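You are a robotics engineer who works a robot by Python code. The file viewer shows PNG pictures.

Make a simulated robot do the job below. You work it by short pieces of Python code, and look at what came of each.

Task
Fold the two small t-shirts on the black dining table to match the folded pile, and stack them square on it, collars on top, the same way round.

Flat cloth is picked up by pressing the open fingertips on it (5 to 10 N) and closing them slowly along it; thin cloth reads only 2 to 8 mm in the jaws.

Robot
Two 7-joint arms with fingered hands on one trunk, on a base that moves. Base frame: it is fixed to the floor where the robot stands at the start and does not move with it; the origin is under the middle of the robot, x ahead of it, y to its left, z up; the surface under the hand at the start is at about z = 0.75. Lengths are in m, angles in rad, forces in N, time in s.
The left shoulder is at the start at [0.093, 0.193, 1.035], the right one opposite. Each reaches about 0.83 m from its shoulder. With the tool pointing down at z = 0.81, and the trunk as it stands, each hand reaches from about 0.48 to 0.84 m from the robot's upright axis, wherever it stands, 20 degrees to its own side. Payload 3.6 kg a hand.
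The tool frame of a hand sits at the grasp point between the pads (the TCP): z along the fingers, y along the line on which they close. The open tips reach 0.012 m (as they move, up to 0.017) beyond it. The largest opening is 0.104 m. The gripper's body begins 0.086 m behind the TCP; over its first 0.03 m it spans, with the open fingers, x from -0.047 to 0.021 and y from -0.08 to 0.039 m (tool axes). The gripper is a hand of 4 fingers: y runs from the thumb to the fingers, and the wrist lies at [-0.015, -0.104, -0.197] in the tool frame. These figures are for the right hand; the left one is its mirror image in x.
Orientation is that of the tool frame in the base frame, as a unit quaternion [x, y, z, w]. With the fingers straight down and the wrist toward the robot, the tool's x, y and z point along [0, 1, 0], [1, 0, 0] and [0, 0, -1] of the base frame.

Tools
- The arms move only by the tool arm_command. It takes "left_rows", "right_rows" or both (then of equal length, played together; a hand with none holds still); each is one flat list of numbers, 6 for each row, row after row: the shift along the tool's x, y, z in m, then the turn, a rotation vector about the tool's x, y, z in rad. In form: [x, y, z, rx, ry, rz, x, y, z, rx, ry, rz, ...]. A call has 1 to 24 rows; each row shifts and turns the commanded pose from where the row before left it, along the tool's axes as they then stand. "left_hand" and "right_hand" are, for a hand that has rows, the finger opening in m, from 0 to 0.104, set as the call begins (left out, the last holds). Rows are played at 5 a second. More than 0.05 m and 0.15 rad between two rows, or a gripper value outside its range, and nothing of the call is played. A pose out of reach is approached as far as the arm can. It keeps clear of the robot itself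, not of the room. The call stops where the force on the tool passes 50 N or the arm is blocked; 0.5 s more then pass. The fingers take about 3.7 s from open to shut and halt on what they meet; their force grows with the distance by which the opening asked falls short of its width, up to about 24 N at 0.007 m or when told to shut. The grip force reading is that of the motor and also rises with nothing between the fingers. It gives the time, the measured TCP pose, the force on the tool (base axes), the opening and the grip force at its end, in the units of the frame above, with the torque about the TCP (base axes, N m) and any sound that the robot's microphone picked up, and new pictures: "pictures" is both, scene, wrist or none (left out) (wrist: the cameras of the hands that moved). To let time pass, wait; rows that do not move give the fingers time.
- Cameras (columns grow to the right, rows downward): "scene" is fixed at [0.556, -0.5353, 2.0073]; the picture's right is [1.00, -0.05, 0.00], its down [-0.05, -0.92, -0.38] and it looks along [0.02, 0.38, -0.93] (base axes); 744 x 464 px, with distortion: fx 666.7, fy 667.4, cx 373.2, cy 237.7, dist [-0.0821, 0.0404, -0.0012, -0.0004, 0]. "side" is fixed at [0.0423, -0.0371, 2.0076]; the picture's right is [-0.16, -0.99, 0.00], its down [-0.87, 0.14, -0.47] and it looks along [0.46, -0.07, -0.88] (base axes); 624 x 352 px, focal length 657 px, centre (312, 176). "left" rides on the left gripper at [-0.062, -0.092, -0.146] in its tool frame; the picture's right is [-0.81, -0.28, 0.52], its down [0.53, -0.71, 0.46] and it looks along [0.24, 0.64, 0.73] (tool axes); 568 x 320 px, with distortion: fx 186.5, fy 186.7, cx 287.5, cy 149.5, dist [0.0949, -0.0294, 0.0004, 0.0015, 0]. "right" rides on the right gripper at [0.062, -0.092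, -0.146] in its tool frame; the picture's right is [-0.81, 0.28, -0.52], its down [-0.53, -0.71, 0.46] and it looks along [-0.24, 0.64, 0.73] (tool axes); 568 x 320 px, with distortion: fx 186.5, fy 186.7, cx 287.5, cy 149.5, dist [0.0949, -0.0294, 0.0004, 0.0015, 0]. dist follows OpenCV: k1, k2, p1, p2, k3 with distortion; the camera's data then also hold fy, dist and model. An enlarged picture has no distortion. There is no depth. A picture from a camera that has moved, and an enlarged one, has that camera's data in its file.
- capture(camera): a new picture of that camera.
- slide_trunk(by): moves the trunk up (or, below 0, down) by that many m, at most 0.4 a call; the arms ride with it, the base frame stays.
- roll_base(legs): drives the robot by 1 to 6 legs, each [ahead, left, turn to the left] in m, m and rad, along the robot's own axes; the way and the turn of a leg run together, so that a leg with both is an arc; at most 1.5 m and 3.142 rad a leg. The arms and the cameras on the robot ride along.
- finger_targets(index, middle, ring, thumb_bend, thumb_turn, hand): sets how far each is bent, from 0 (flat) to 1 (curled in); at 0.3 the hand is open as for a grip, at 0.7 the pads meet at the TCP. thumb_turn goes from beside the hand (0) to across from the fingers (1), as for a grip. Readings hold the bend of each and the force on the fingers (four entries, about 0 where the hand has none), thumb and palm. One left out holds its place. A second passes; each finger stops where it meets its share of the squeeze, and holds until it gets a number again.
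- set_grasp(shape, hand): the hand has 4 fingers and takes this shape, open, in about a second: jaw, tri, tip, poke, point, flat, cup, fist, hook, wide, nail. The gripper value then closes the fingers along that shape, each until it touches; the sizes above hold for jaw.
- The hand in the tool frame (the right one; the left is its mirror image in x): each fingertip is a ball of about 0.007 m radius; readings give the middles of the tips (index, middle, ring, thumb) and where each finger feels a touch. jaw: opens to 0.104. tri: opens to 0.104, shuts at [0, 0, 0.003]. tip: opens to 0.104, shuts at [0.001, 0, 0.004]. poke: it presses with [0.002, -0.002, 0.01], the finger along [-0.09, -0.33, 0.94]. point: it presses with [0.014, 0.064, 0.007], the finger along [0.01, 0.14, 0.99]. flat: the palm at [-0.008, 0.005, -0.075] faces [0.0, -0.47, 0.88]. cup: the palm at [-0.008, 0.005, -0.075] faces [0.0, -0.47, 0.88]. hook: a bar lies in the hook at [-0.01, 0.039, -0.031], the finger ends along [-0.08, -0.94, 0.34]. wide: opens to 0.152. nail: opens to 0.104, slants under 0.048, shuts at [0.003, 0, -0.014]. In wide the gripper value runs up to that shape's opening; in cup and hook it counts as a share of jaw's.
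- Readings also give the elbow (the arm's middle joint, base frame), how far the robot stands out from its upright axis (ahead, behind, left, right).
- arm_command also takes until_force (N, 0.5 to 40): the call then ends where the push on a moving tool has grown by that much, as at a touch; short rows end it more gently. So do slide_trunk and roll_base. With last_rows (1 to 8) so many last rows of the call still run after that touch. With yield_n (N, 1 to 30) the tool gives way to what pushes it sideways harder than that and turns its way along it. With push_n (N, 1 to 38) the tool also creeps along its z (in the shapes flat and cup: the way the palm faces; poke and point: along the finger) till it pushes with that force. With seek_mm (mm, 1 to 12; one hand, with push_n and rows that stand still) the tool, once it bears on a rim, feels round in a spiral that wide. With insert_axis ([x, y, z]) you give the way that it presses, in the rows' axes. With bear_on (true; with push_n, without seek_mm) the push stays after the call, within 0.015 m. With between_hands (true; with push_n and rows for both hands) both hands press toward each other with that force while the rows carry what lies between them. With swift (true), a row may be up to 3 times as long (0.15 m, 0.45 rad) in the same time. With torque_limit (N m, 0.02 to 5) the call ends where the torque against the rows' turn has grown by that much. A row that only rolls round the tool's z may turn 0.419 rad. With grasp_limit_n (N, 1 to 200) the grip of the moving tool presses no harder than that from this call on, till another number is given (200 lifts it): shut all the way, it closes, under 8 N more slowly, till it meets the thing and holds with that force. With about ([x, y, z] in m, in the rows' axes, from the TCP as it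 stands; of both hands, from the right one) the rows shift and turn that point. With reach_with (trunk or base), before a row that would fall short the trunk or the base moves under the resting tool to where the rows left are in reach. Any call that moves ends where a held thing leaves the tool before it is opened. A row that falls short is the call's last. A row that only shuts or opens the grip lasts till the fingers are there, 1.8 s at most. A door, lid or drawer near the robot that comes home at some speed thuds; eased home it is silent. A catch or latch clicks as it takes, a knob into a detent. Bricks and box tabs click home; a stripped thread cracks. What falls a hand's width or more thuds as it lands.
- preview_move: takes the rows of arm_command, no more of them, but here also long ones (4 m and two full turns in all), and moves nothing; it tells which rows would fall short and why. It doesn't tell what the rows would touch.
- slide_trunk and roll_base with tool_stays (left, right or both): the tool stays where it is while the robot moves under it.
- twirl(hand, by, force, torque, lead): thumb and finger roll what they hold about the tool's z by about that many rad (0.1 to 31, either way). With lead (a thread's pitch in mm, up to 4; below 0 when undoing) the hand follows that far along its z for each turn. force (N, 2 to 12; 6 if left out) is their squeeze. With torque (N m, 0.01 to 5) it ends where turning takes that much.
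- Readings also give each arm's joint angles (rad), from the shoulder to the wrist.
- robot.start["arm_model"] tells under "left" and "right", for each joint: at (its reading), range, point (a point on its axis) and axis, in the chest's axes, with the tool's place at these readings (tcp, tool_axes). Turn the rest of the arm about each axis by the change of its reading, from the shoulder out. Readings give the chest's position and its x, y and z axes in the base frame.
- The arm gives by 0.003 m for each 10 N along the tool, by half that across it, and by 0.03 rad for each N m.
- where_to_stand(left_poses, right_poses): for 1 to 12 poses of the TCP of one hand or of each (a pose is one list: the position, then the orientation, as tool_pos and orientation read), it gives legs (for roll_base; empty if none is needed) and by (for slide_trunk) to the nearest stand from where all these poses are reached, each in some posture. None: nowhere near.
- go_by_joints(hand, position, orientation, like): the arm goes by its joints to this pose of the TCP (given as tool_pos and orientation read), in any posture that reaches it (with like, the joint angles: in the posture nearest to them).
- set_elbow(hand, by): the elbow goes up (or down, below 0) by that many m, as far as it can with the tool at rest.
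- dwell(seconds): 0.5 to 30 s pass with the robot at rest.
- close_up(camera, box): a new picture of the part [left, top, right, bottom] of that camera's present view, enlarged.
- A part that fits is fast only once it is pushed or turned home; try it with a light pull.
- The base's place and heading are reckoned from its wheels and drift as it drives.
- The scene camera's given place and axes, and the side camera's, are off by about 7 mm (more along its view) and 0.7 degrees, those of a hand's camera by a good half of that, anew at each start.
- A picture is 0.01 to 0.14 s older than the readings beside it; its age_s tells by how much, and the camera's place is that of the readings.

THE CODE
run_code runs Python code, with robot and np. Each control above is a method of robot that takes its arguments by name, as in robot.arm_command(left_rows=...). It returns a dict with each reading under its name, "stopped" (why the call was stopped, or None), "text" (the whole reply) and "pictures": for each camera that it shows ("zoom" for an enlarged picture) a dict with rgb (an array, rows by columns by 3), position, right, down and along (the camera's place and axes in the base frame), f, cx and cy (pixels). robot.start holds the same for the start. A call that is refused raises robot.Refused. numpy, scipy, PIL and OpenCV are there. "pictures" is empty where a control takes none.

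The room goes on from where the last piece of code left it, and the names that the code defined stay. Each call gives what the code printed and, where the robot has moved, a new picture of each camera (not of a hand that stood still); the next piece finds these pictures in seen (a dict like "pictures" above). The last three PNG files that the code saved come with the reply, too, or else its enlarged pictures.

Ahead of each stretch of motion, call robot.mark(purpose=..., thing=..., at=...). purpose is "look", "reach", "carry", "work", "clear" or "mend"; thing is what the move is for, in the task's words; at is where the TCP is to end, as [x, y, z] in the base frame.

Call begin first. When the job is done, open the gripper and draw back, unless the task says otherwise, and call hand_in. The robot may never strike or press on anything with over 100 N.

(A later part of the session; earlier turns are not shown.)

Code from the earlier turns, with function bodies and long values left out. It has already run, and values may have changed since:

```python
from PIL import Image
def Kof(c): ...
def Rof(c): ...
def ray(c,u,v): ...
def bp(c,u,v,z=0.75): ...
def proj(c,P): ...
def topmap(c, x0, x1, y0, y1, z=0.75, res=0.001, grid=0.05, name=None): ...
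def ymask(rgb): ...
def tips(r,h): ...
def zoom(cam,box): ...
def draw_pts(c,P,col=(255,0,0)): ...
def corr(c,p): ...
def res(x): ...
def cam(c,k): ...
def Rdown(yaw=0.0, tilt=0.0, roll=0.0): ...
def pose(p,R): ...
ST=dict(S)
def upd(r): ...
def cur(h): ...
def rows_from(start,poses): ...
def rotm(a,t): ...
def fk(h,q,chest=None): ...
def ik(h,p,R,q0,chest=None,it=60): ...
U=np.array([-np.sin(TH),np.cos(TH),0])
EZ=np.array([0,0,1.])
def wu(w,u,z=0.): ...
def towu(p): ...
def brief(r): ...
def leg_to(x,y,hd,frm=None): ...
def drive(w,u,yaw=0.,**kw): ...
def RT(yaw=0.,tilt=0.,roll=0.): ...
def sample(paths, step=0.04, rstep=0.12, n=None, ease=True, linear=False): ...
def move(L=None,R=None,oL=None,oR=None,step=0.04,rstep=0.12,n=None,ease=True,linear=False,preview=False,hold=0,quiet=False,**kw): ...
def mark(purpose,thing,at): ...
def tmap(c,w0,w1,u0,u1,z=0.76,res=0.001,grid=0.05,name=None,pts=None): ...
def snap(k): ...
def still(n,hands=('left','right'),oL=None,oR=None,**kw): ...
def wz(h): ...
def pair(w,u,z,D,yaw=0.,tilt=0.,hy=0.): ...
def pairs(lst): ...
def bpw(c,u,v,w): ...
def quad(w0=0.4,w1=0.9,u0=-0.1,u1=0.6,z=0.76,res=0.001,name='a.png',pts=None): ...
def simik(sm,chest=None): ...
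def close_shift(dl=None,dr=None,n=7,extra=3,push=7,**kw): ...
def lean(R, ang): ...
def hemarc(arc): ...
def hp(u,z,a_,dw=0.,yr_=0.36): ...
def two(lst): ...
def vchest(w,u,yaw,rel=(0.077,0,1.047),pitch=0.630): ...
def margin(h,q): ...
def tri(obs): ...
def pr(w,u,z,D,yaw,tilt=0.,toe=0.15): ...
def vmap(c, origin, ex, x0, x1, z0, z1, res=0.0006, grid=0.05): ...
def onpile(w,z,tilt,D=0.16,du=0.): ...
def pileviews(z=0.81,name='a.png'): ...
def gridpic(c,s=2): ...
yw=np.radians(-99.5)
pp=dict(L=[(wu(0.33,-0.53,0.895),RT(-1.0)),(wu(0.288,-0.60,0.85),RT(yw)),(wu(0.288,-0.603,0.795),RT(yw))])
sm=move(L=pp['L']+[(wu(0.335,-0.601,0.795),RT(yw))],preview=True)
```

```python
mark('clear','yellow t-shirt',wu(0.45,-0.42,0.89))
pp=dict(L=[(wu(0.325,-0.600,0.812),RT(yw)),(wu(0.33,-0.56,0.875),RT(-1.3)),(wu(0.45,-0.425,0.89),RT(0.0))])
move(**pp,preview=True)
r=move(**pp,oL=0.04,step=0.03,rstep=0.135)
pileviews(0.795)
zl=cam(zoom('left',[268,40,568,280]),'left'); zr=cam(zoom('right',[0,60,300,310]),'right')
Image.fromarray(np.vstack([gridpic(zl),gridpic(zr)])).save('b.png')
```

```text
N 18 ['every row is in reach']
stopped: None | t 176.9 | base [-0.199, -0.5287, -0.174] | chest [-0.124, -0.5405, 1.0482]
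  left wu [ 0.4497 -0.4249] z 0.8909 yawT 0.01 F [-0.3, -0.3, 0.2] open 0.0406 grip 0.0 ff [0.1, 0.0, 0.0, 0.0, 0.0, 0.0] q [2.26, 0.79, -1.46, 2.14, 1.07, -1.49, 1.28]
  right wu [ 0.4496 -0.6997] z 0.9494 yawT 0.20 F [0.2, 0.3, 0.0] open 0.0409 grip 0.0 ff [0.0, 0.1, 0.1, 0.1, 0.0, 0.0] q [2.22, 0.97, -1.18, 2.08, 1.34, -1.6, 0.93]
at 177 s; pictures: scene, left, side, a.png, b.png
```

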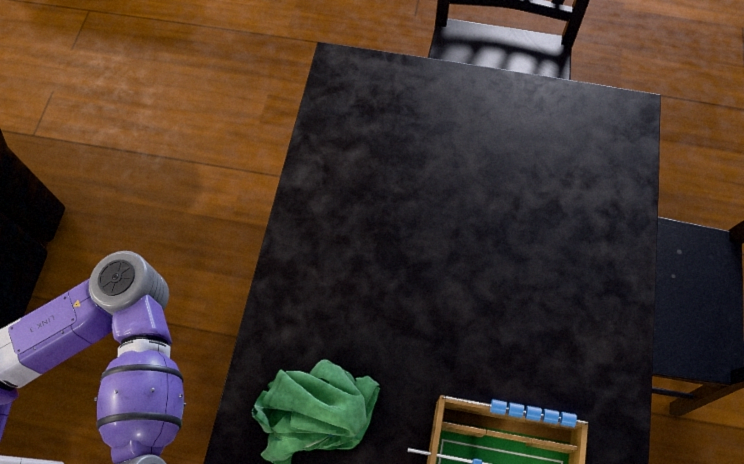

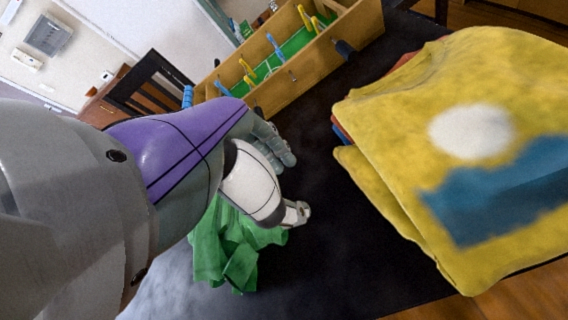

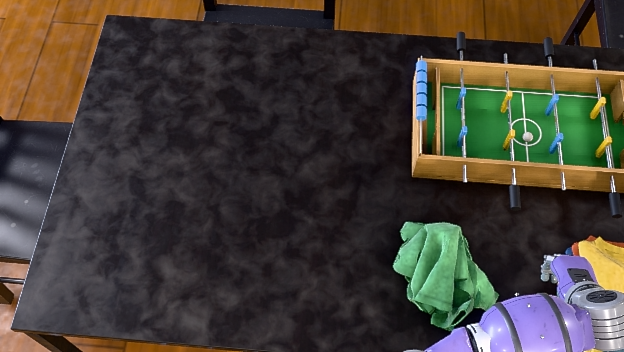

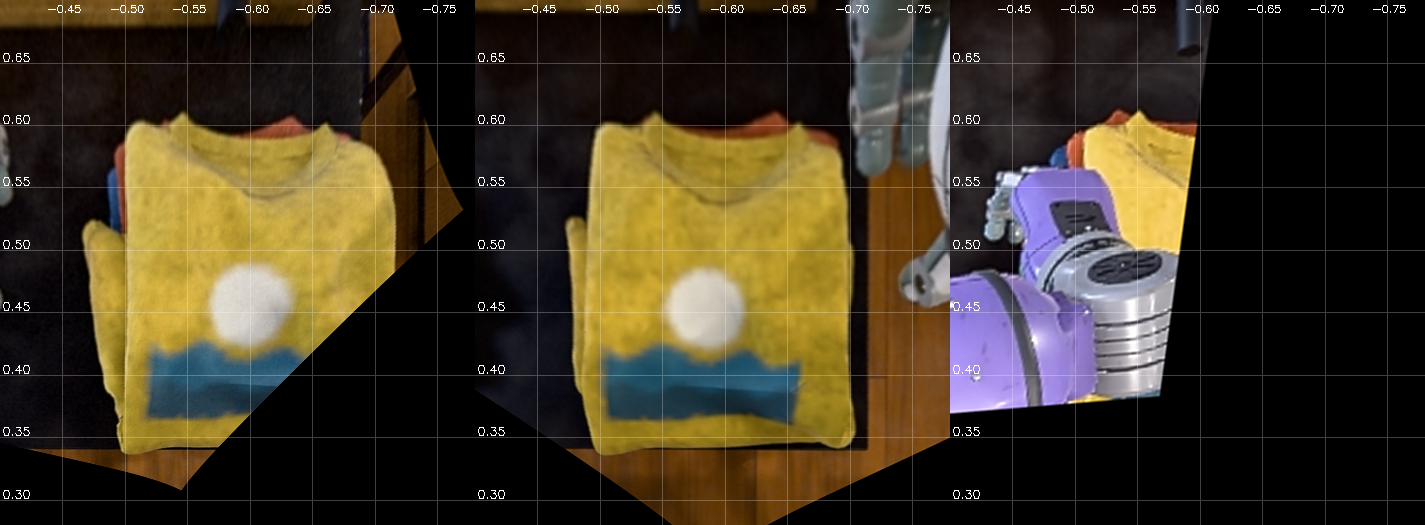

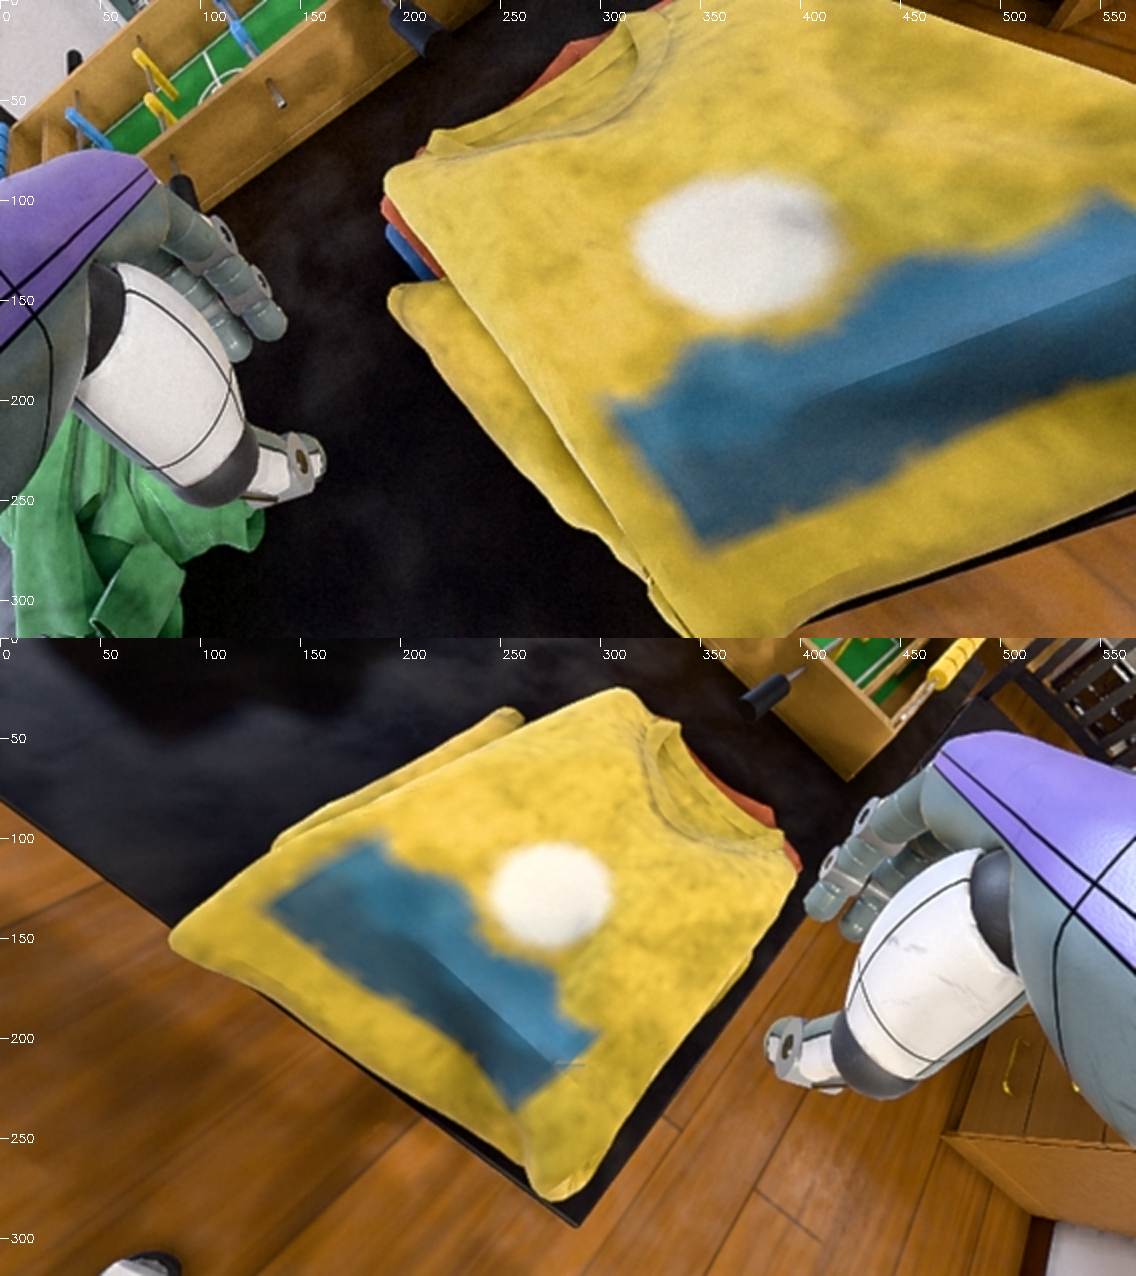

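```python
mark('mend','yellow t-shirt',wu(0.478,-0.49,0.792))
r=move(L=[(wu(0.475,-0.44,0.82),RT(0.03)),(wu(0.478,-0.445,0.786),RT(0.03))],step=0.025)
r=move(L=[(wu(0.478,-0.47,0.786),RT(0.03)),(wu(0.480,-0.492,0.793),RT(0.03))],step=0.007)
print([np.r_[towu(p),p[2]].round(3) for p in tips(ST,'left')])
pileviews(0.795)
```

```text
stopped: None | t 178.4 | base [-0.199, -0.5287, -0.174] | chest [-0.1237, -0.5405, 1.0468]
  left wu [ 0.4773 -0.4446] z 0.7855 yawT 0.03 F [-0.3, -0.3, 0.1] open 0.0406 grip 0.2 ff [0.1, 0.0, 0.0, 0.0, 0.0, 0.0] q [2.07, 0.69, -1.59, 2.01, 0.81, -1.36, 1.37]
  right wu [ 0.4497 -0.6996] z 0.9495 yawT 0.20 F [0.1, 0.1, -0.2] open 0.0409 grip 0.0 ff [0.0, 0.1, 0.0, 0.0, 0.1, 0.0] q [2.23, 0.97, -1.18, 2.08, 1.34, -1.61, 0.93]
stopped: None | t 180.3 | base [-0.199, -0.5287, -0.174] | chest [-0.1237, -0.5404, 1.0469]
  left wu [ 0.4808 -0.4923] z 0.7936 yawT 0.03 F [0.1, 0.4, 0.0] open 0.0406 grip 0.0 ff [0.1, 0.1, 0.0, 0.1, 0.0, 0.1] q [2.09, 0.54, -1.59, 1.95, 0.82, -1.42, 1.43]
  right wu [ 0.4495 -0.6996] z 0.9495 yawT 0.20 F [0.2, 0.0, -0.1] open 0.0409 grip 0.0 ff [0.0, 0.1, 0.1, 0.1, 0.1, 0.0] q [2.23, 0.97, -1.18, 2.08, 1.34, -1.61, 0.93]
[array([ 0.508, -0.498,  0.789]), array([ 0.507, -0.48 ,  0.789]), array([ 0.508, -0.465,  0.793]), array([ 0.453, -0.493,  0.791])]
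at 180 s; pictures: scene, left, side, a.png
```

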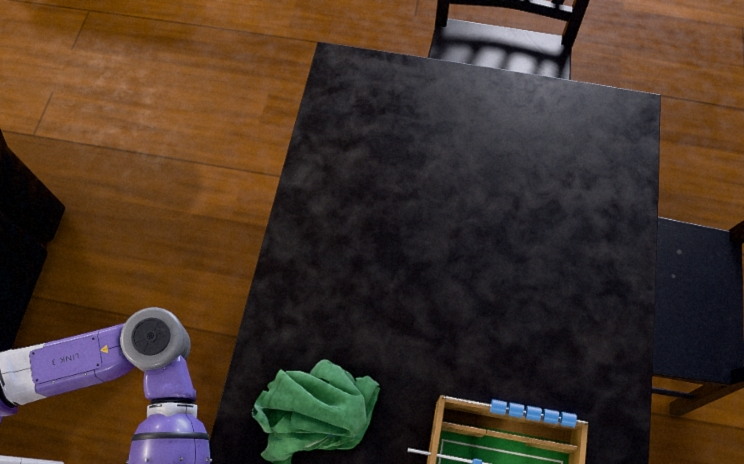

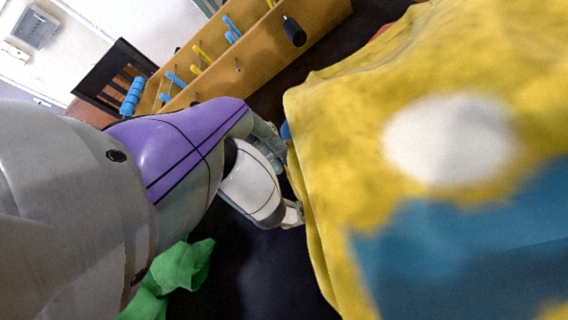

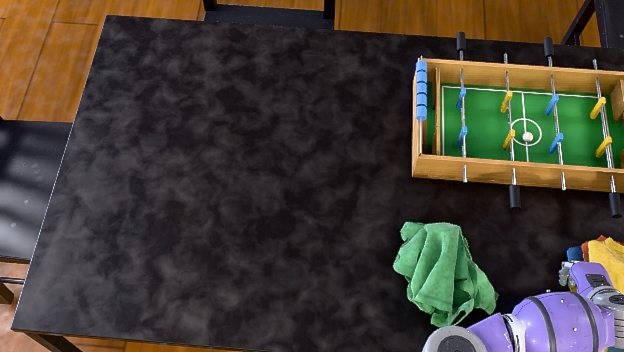

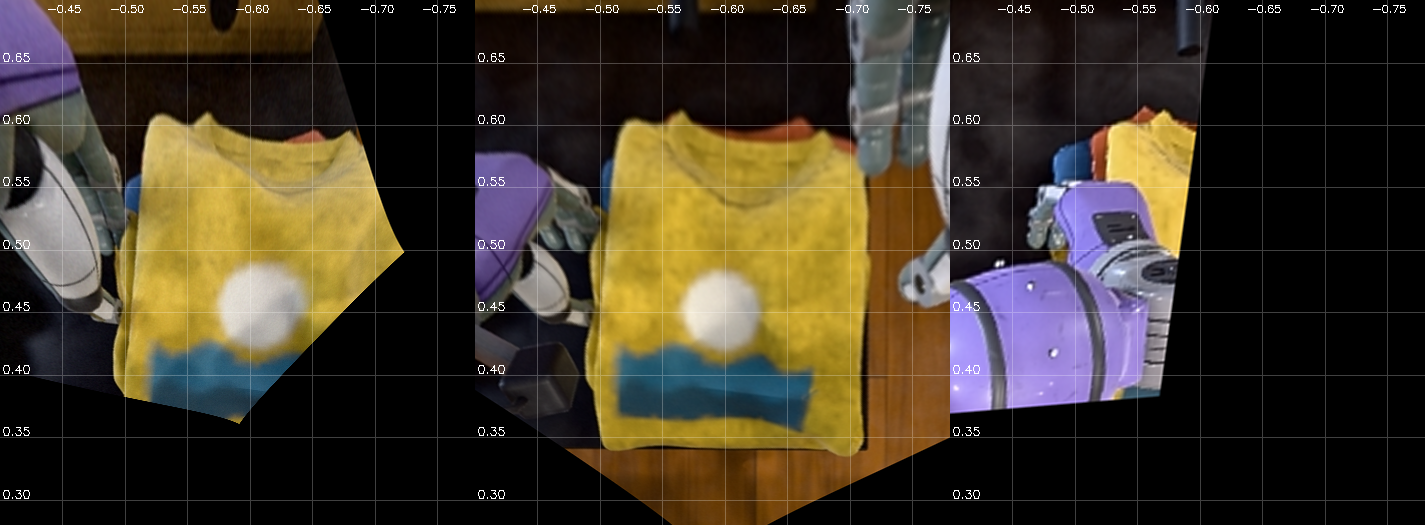

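```python
mark('clear','yellow t-shirt',wu(0.47,-0.43,0.89))
r=move(L=[(wu(0.479,-0.462,0.797),RT(0.03)),(wu(0.475,-0.44,0.83),RT(0.0)),(wu(0.47,-0.44,0.92),RT(-0.1))],step=0.022)
pileviews(0.785)
zl=cam(zoom('left',[268,40,568,280]),'left'); zr=cam(zoom('right',[0,60,300,310]),'right')
Image.fromarray(np.vstack([gridpic(zl),gridpic(zr)])).save('b.png')
```

```text
stopped: None | t 182.7 | base [-0.199, -0.5287, -0.174] | chest [-0.1239, -0.5404, 1.0477]
  left wu [ 0.469  -0.4401] z 0.9205 yawT -0.09 F [0.2, -0.5, 0.3] open 0.0406 grip 0.0 ff [0.1, 0.1, 0.1, 0.1, 0.1, 0.1] q [2.31, 0.74, -1.43, 2.03, 1.15, -1.46, 1.14]
  right wu [ 0.4495 -0.6997] z 0.9494 yawT 0.20 F [0.1, 0.1, 0.0] open 0.0409 grip 0.1 ff [0.0, 0.1, 0.0, 0.1, 0.1, 0.0] q [2.22, 0.97, -1.18, 2.08, 1.34, -1.6, 0.93]
at 183 s; pictures: scene, left, side, a.png, b.png
```

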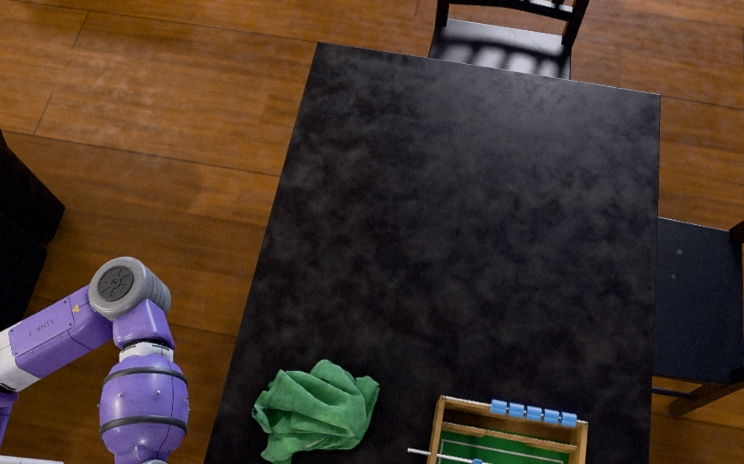

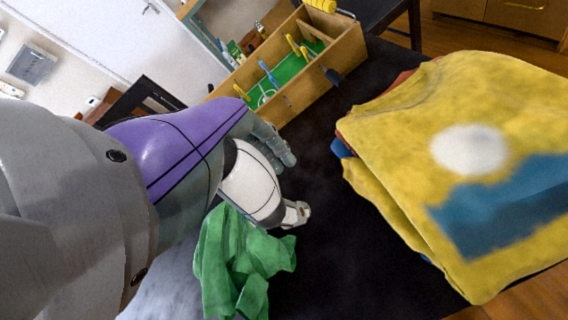

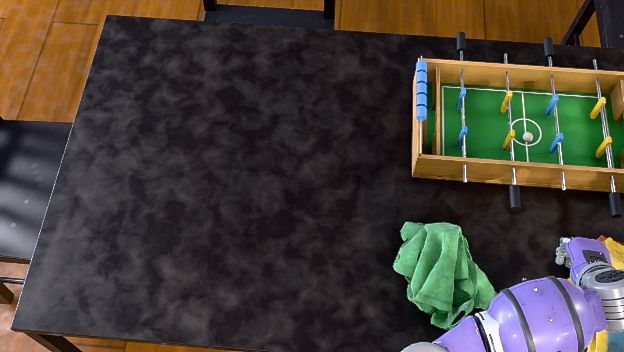

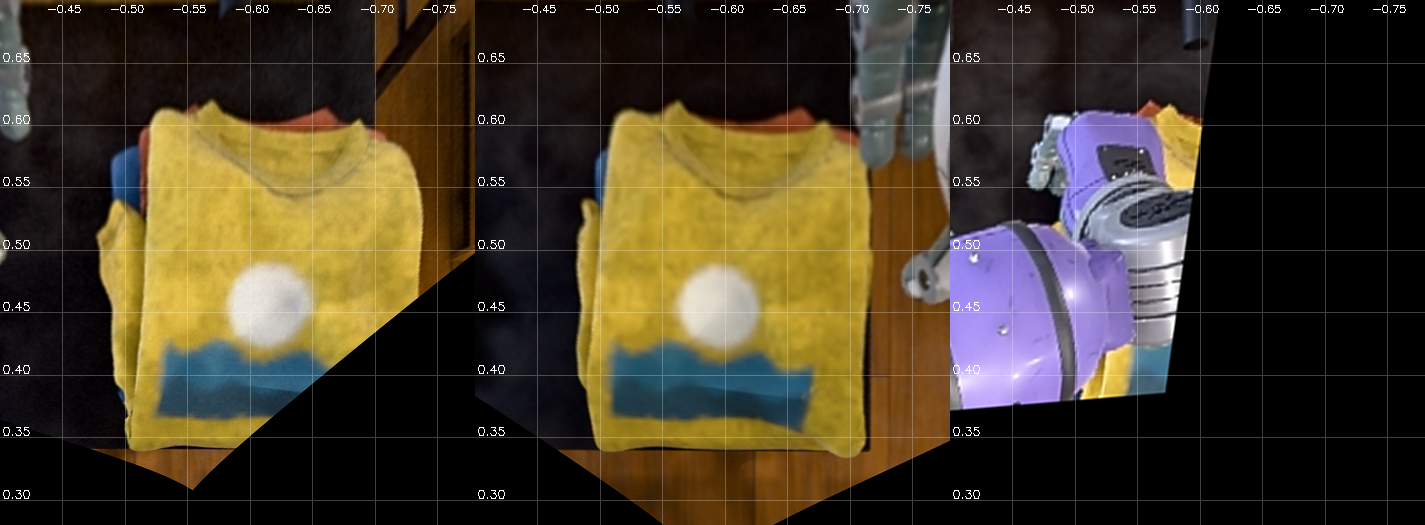

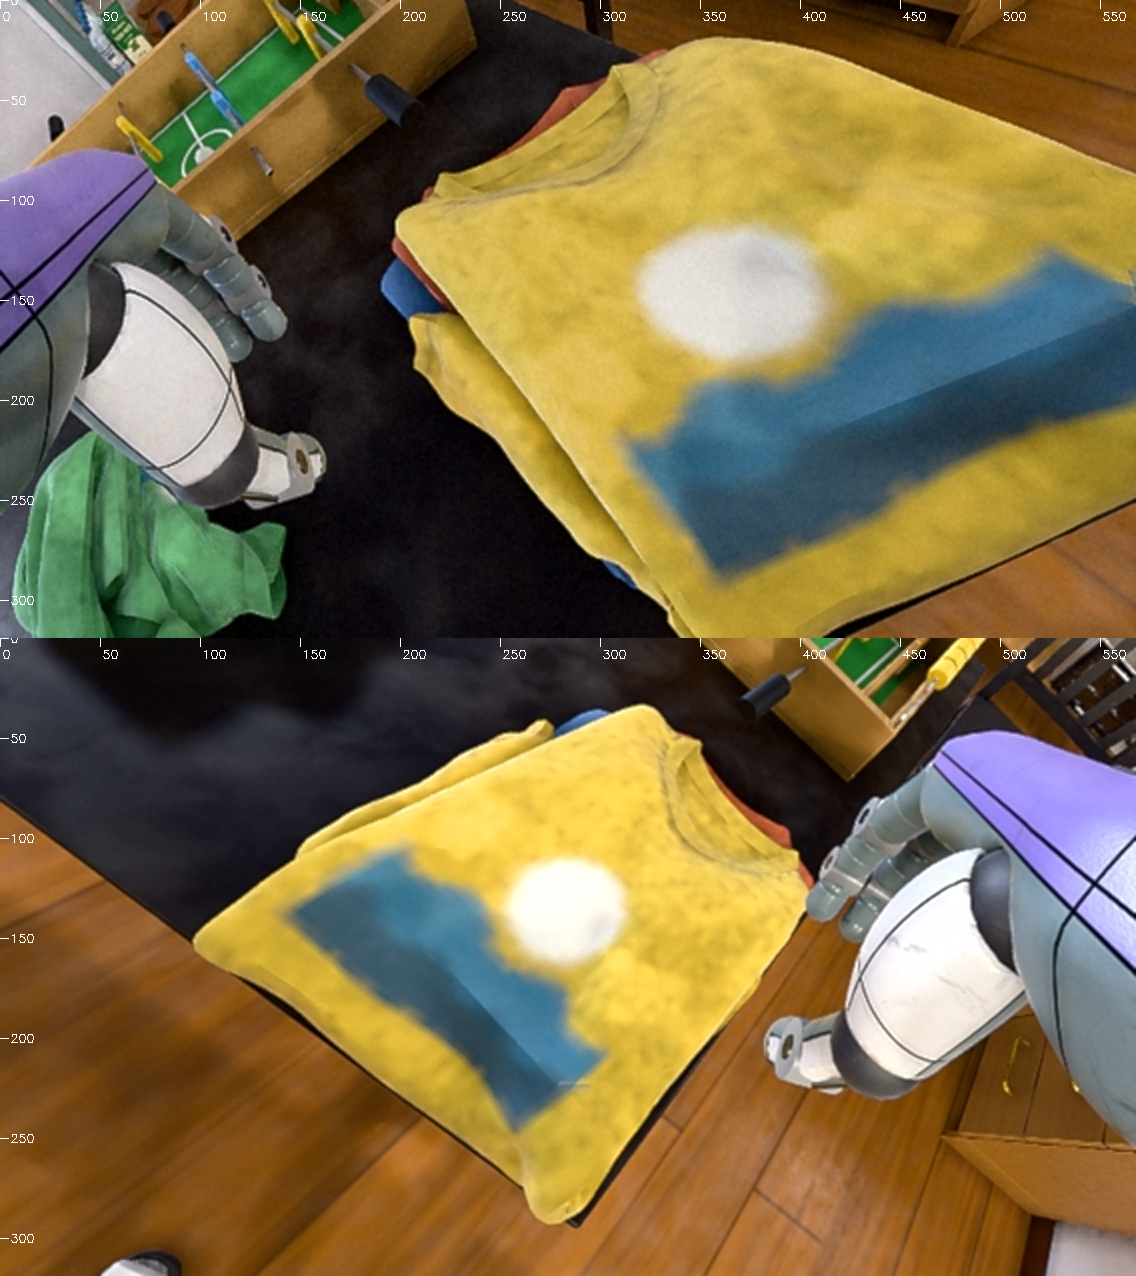

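```python
mark('mend','folded pile',wu(0.515,-0.70,0.785))
pp=dict(L=[(wu(0.478,-0.448,0.84),RT(0.0)),(wu(0.482,-0.455,0.787),RT(0.03))],R=[(wu(0.51,-0.748,0.85),RT(0.05)),(wu(0.515,-0.745,0.785),RT(0.0))])
move(**pp,preview=True)
r=move(**pp,oR=0.07,step=0.025)
r=move(L=[(wu(0.484,-0.495,0.792),RT(0.03))],R=[(wu(0.515,-0.700,0.785),RT(0.05))],step=0.006,until_force=5)
for h in('left','right'): print([np.r_[towu(p),p[2]].round(3) for p in tips(ST,h)])
pileviews(0.795)
```

```text
N 6 ['every row is in reach']
stopped: None | t 184.9 | base [-0.199, -0.5287, -0.174] | chest [-0.1239, -0.5404, 1.048]
  left wu [ 0.4821 -0.4558] z 0.7867 yawT 0.03 F [-0.1, 0.2, -0.1] open 0.0406 grip 0.1 ff [0.0, 0.0, 0.1, 0.0, 0.0, 0.1] q [2.07, 0.65, -1.59, 1.98, 0.81, -1.36, 1.38]
  right wu [ 0.5157 -0.7449] z 0.7851 yawT -0.00 F [0.1, -0.1, -0.1] open 0.0679 grip 0.1 ff [0.0, 0.0, 0.1, 0.1, 0.0, 0.0] q [1.88, 1.03, -1.36, 1.98, 0.84, -1.24, 1.09]
stopped: stopped in row 8 (right hand): the force on the tool changed by as much as was asked; the commanded pose now lies on the row's line, as far along as the tool got | t 187.2 | base [-0.199, -0.5287, -0.174] | chest [-0.1239, -0.5404, 1.048]
  left wu [ 0.4841 -0.483 ] z 0.7903 yawT 0.03 F [-0.4, 3.1, -0.4] open 0.0409 grip 0.2 ff [0.0, 0.0, 0.1, 0.1, 0.0, 0.0] q [2.07, 0.57, -1.57, 1.94, 0.81, -1.41, 1.4]
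  right wu [ 0.5159 -0.7131] z 0.7853 yawT 0.03 F [0.5, -3.3, 0.9] open 0.0711 grip 0.0 ff [3.4, 0.1, 0.1, 0.0, 0.0, 0.0] q [1.88, 0.95, -1.35, 1.98, 0.81, -1.29, 1.11]
["stopped in row 8 (right hand): the force on the tool changed by as much as was asked; the commanded pose now lies on the row's line, as far along as the tool got"]
[array([ 0.511, -0.488,  0.786]), array([ 0.51 , -0.471,  0.786]), array([ 0.511, -0.455,  0.79 ]), array([ 0.457, -0.484,  0.787])]
[array([ 0.559, -0.706,  0.781]), array([ 0.558, -0.723,  0.782]), array([ 0.56 , -0.74 ,  0.785]), array([ 0.473, -0.715,  0.782])]
at 187 s; pictures: scene, right, left, side, a.png
```

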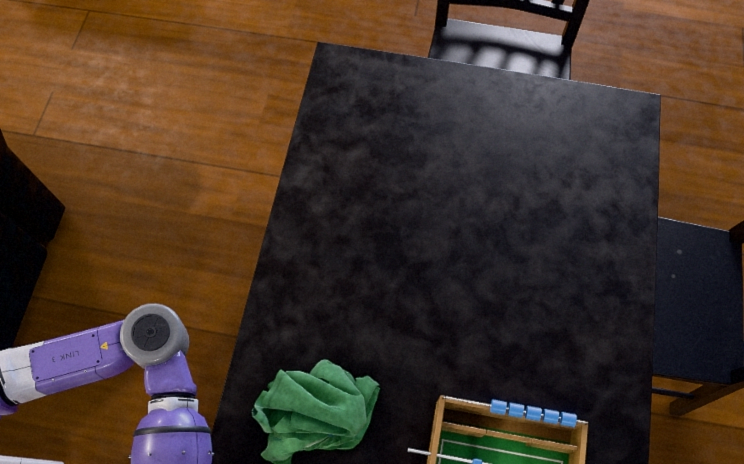

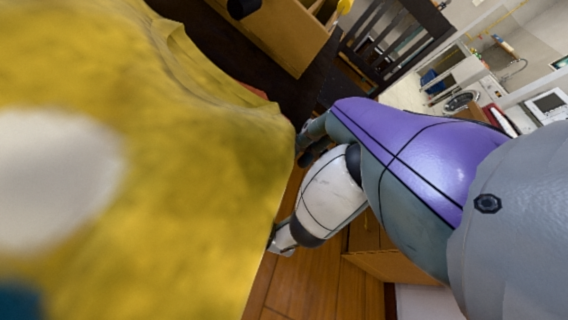

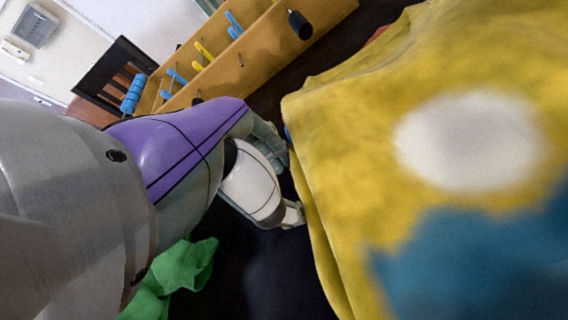

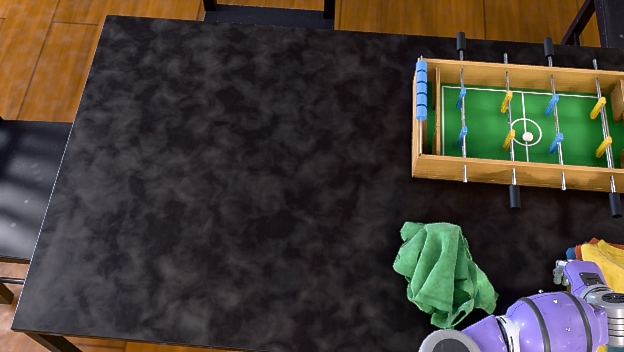

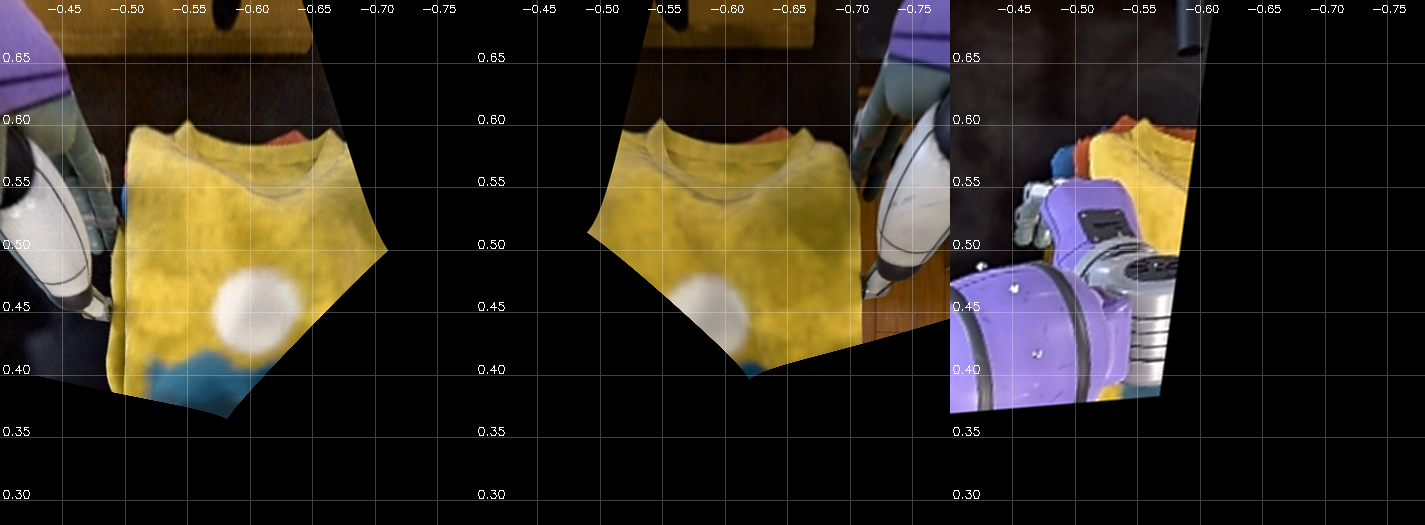

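```python
r=move(L=[(wu(0.484,-0.485,0.800),RT(0.03)),(wu(0.485,-0.503,0.802),RT(0.03))],step=0.006,until_force=3)
print([np.r_[towu(p),p[2]].round(3) for p in tips(ST,'left')])
pileviews(0.795,'b.png')
mark('clear','yellow t-shirt',wu(0.47,-0.44,0.92))
pR,RR=cur('right')
r=move(L=[(wu(0.484,-0.47,0.808),RT(0.03)),(wu(0.478,-0.445,0.84),RT(0.0)),(wu(0.47,-0.44,0.93),RT(-0.1))],R=[(pR-0.018*U+0.003*EZ,RR),(wu(0.51,-0.735,0.84),RT(0.08)),(wu(0.47,-0.70,0.95),RT(0.15))],step=0.022)
pileviews(0.785)
```

```text
stopped: stopped in row 5 (left hand): the force on the tool changed by as much as was asked; the commanded pose now lies on the row's line, as far along as the tool got | t 188.7 | base [-0.199, -0.5287, -0.174] | chest [-0.1239, -0.5405, 1.048]
  left wu [ 0.4834 -0.4882] z 0.8012 yawT 0.03 F [0.0, 0.9, 1.0] open 0.042 grip 0.1 ff [0.1, 0.0, 0.0, 0.1, 0.1, 0.0] q [2.08, 0.55, -1.56, 1.95, 0.83, -1.44, 1.4]
  right wu [ 0.5159 -0.7127] z 0.7853 yawT 0.03 F [0.5, -1.2, 0.1] open 0.0689 grip 0.3 ff [1.0, 0.0, 0.1, 0.0, 0.0, 0.0] q [1.88, 0.95, -1.35, 1.98, 0.81, -1.29, 1.11]
["stopped in row 5 (left hand): the force on the tool changed by as much as was asked; the commanded pose now lies on the row's line, as far along as the tool got"]
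[array([ 0.512, -0.495,  0.799]), array([ 0.509, -0.476,  0.797]), array([ 0.51 , -0.46 ,  0.801]), array([ 0.456, -0.489,  0.798])]
stopped: None | t 191.3 | base [-0.199, -0.5287, -0.174] | chest [-0.124, -0.5404, 1.0478]
  left wu [ 0.4696 -0.4398] z 0.93 yawT -0.10 F [-0.2, 0.2, 0.0] open 0.0399 grip 0.1 ff [0.0, 0.0, 0.0, 0.0, 0.1, 0.0] q [2.29, 0.73, -1.37, 2.02, 1.16, -1.48, 1.11]
  right wu [ 0.4696 -0.6998] z 0.9505 yawT 0.15 F [0.2, 0.0, -0.2] open 0.0693 grip 0.0 ff [0.0, 0.1, 0.0, 0.0, 0.0, 0.1] q [2.18, 0.97, -1.15, 2.1, 1.2, -1.58, 0.98]
at 191 s; pictures: scene, right, left, side, b.png, a.png
```

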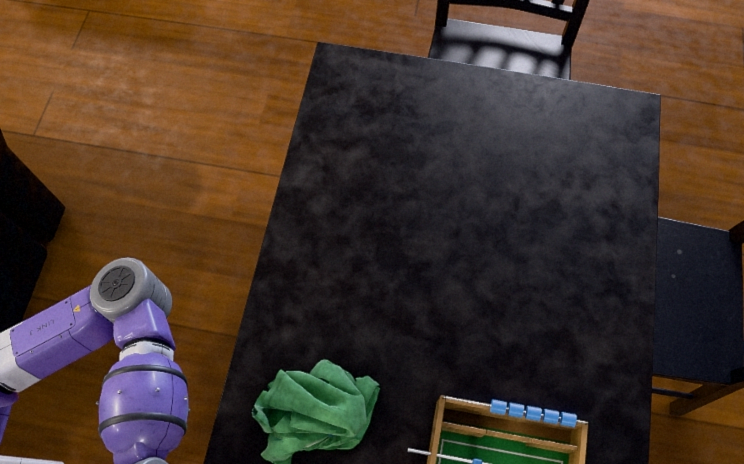

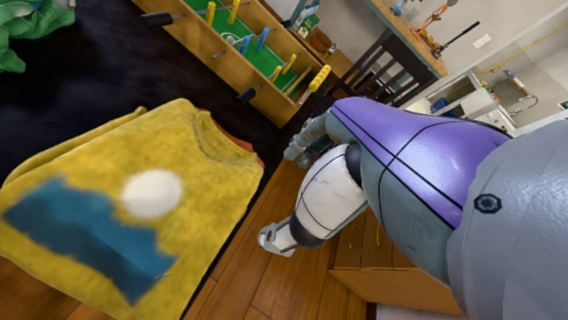

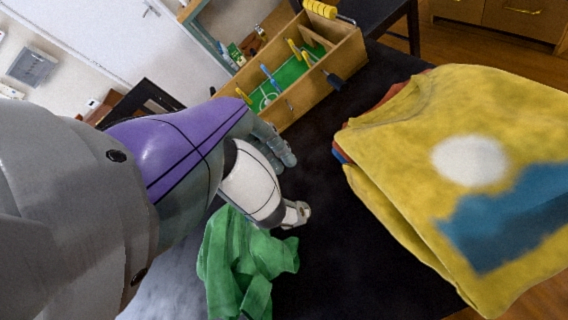

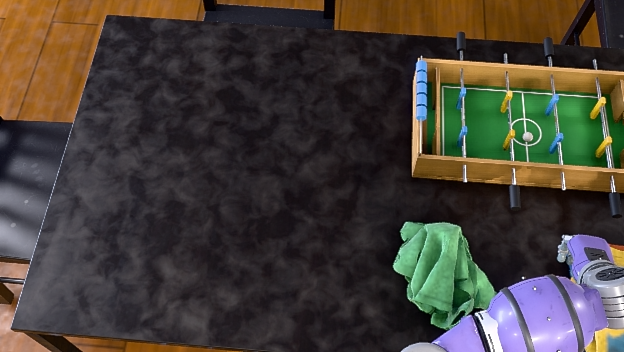

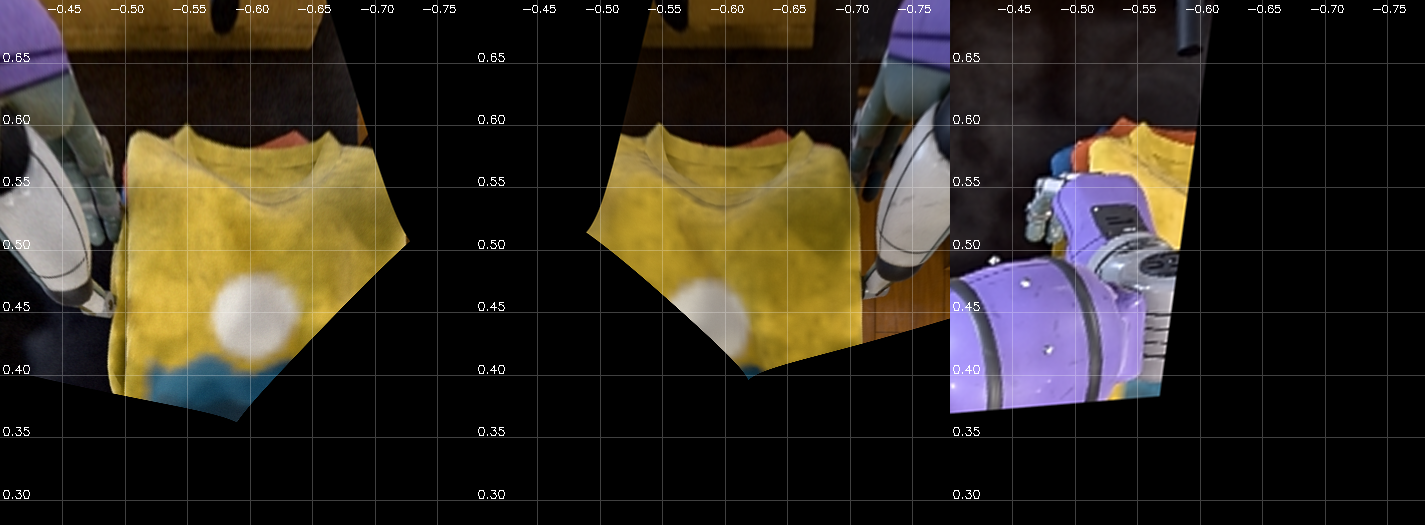

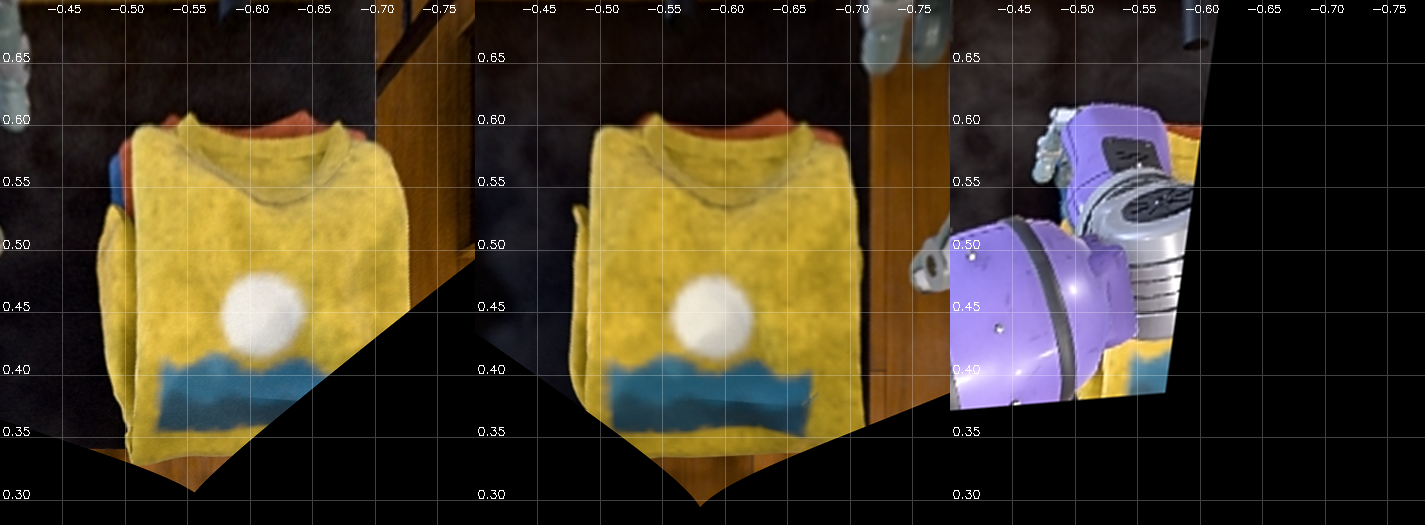

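```python
zl=cam(zoom('left',[268,40,568,320]),'left'); zr=cam(zoom('right',[0,60,300,320]),'right')
Image.fromarray(np.vstack([gridpic(zl),gridpic(zr)])).save('b.png')
pp=dict(L=[(wu(0.37,-0.51,0.88),RT(-0.1,-0.08)),(wu(0.355,-0.521,0.80),RT(-0.1,-0.08))],R=[(wu(0.37,-0.685,0.88),RT(0.17,-0.08)),(wu(0.353,-0.68,0.80),RT(0.17,-0.08))])
move(**pp,preview=True)
```

```text
N 7 ['right hand would fall short: row 6 (row 6: joint 4 at its end (1 is at the shoulder); short by 0.03 m and 0.0 rad; the last pose is in reach with the trunk moved by 0.05 m; with reach_with the robot looks for a place from which the rows are in reach)']
at 191 s; pictures: scene, side, b.png
```

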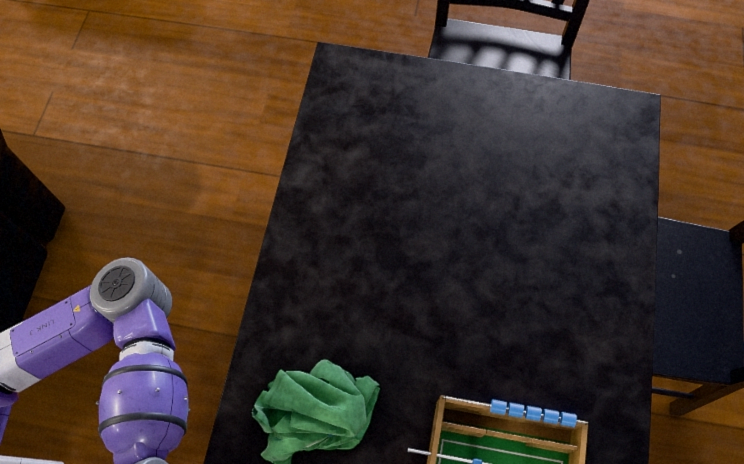

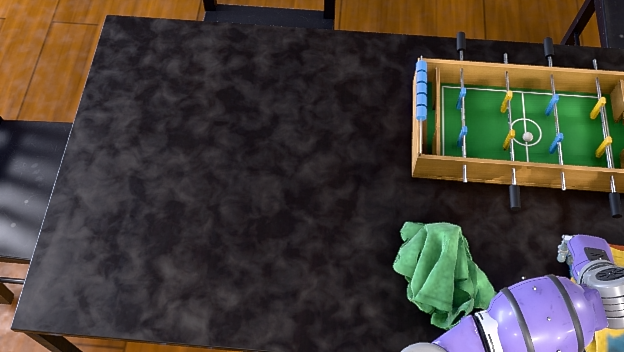

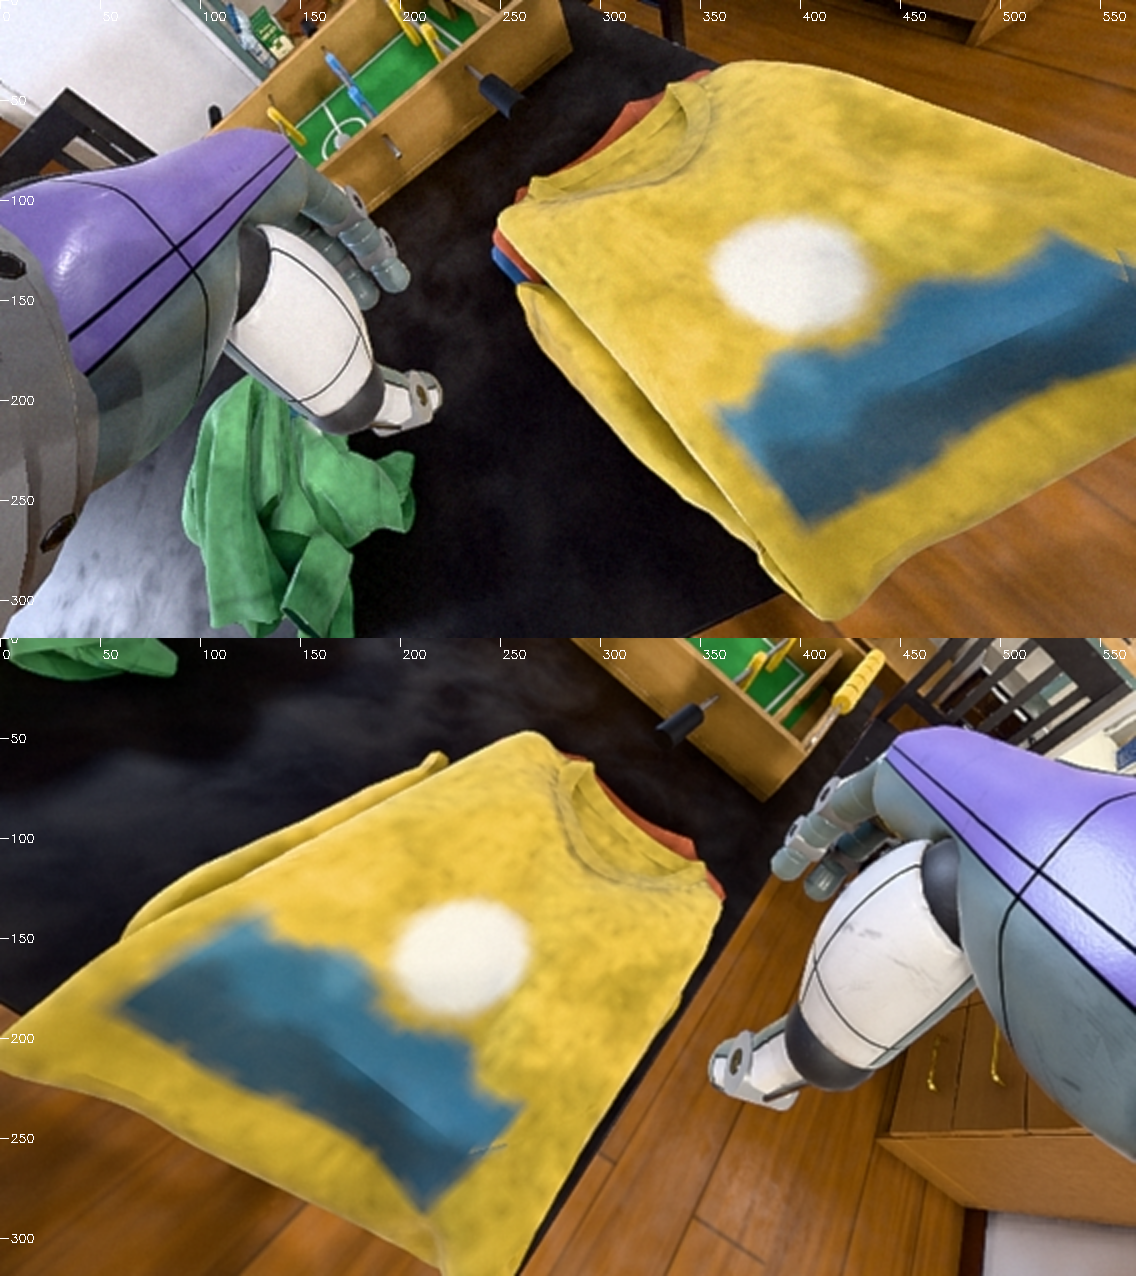

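```python
mark('mend','yellow t-shirt',wu(0.355,-0.52,0.80))
pp=dict(L=[(wu(0.365,-0.515,0.875),RT(-0.1,-0.08)),(wu(0.355,-0.523,0.822),RT(-0.1,-0.08))],R=[(wu(0.365,-0.68,0.875),RT(0.17,-0.08)),(wu(0.352,-0.676,0.822),RT(0.17,-0.08))])
r=move(**pp,oL=0.07,oR=0.048,step=0.028,reach_with='trunk')
print(ST['chest axes'],ST['trunk travel left (down, up)'])
for h in('left','right'): print([np.r_[towu(p),p[2]].round(3) for p in tips(ST,h)])
pileviews(0.80)
```

```text
stopped: None | t 194.0 | base [-0.199, -0.5287, -0.174] | chest [-0.1238, -0.5405, 1.0474]
  left wu [ 0.3546 -0.5218] z 0.8352 yawT -0.10 F [-0.3, 0.0, 0.2] open 0.0668 grip 0.1 ff [0.1, 0.1, 0.1, 0.1, 0.0, 0.2] q [2.17, 0.53, -1.52, 2.33, 1.01, -1.64, 1.6]
  right wu [ 0.3586 -0.6772] z 0.855 yawT 0.17 F [0.0, 0.1, 0.1] open 0.0479 grip 0.0 ff [0.0, 0.0, 0.0, 0.0, 0.0, 0.0] q [2.02, 1.05, -1.26, 2.51, 1.1, -1.59, 1.3]
['right hand out of reach, approached as far as the arm can: row 8 (row 8: joint 4 at its end (1 is at the shoulder); short by 0.022 m and 0.0 rad)']
[[0.796, -0.1404, -0.5888], [0.1737, 0.9848, 0.0], [0.5798, -0.1023, 0.8083]] [-0.264, 0.272]
[array([ 0.395, -0.532,  0.827]), array([ 0.397, -0.515,  0.827]), array([ 0.399, -0.499,  0.832]), array([ 0.312, -0.517,  0.836])]
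[array([ 0.387, -0.666,  0.848]), array([ 0.39 , -0.683,  0.848]), array([ 0.395, -0.699,  0.851]), array([ 0.327, -0.683,  0.855])]
at 194 s; pictures: scene, right, left, side, a.png
```

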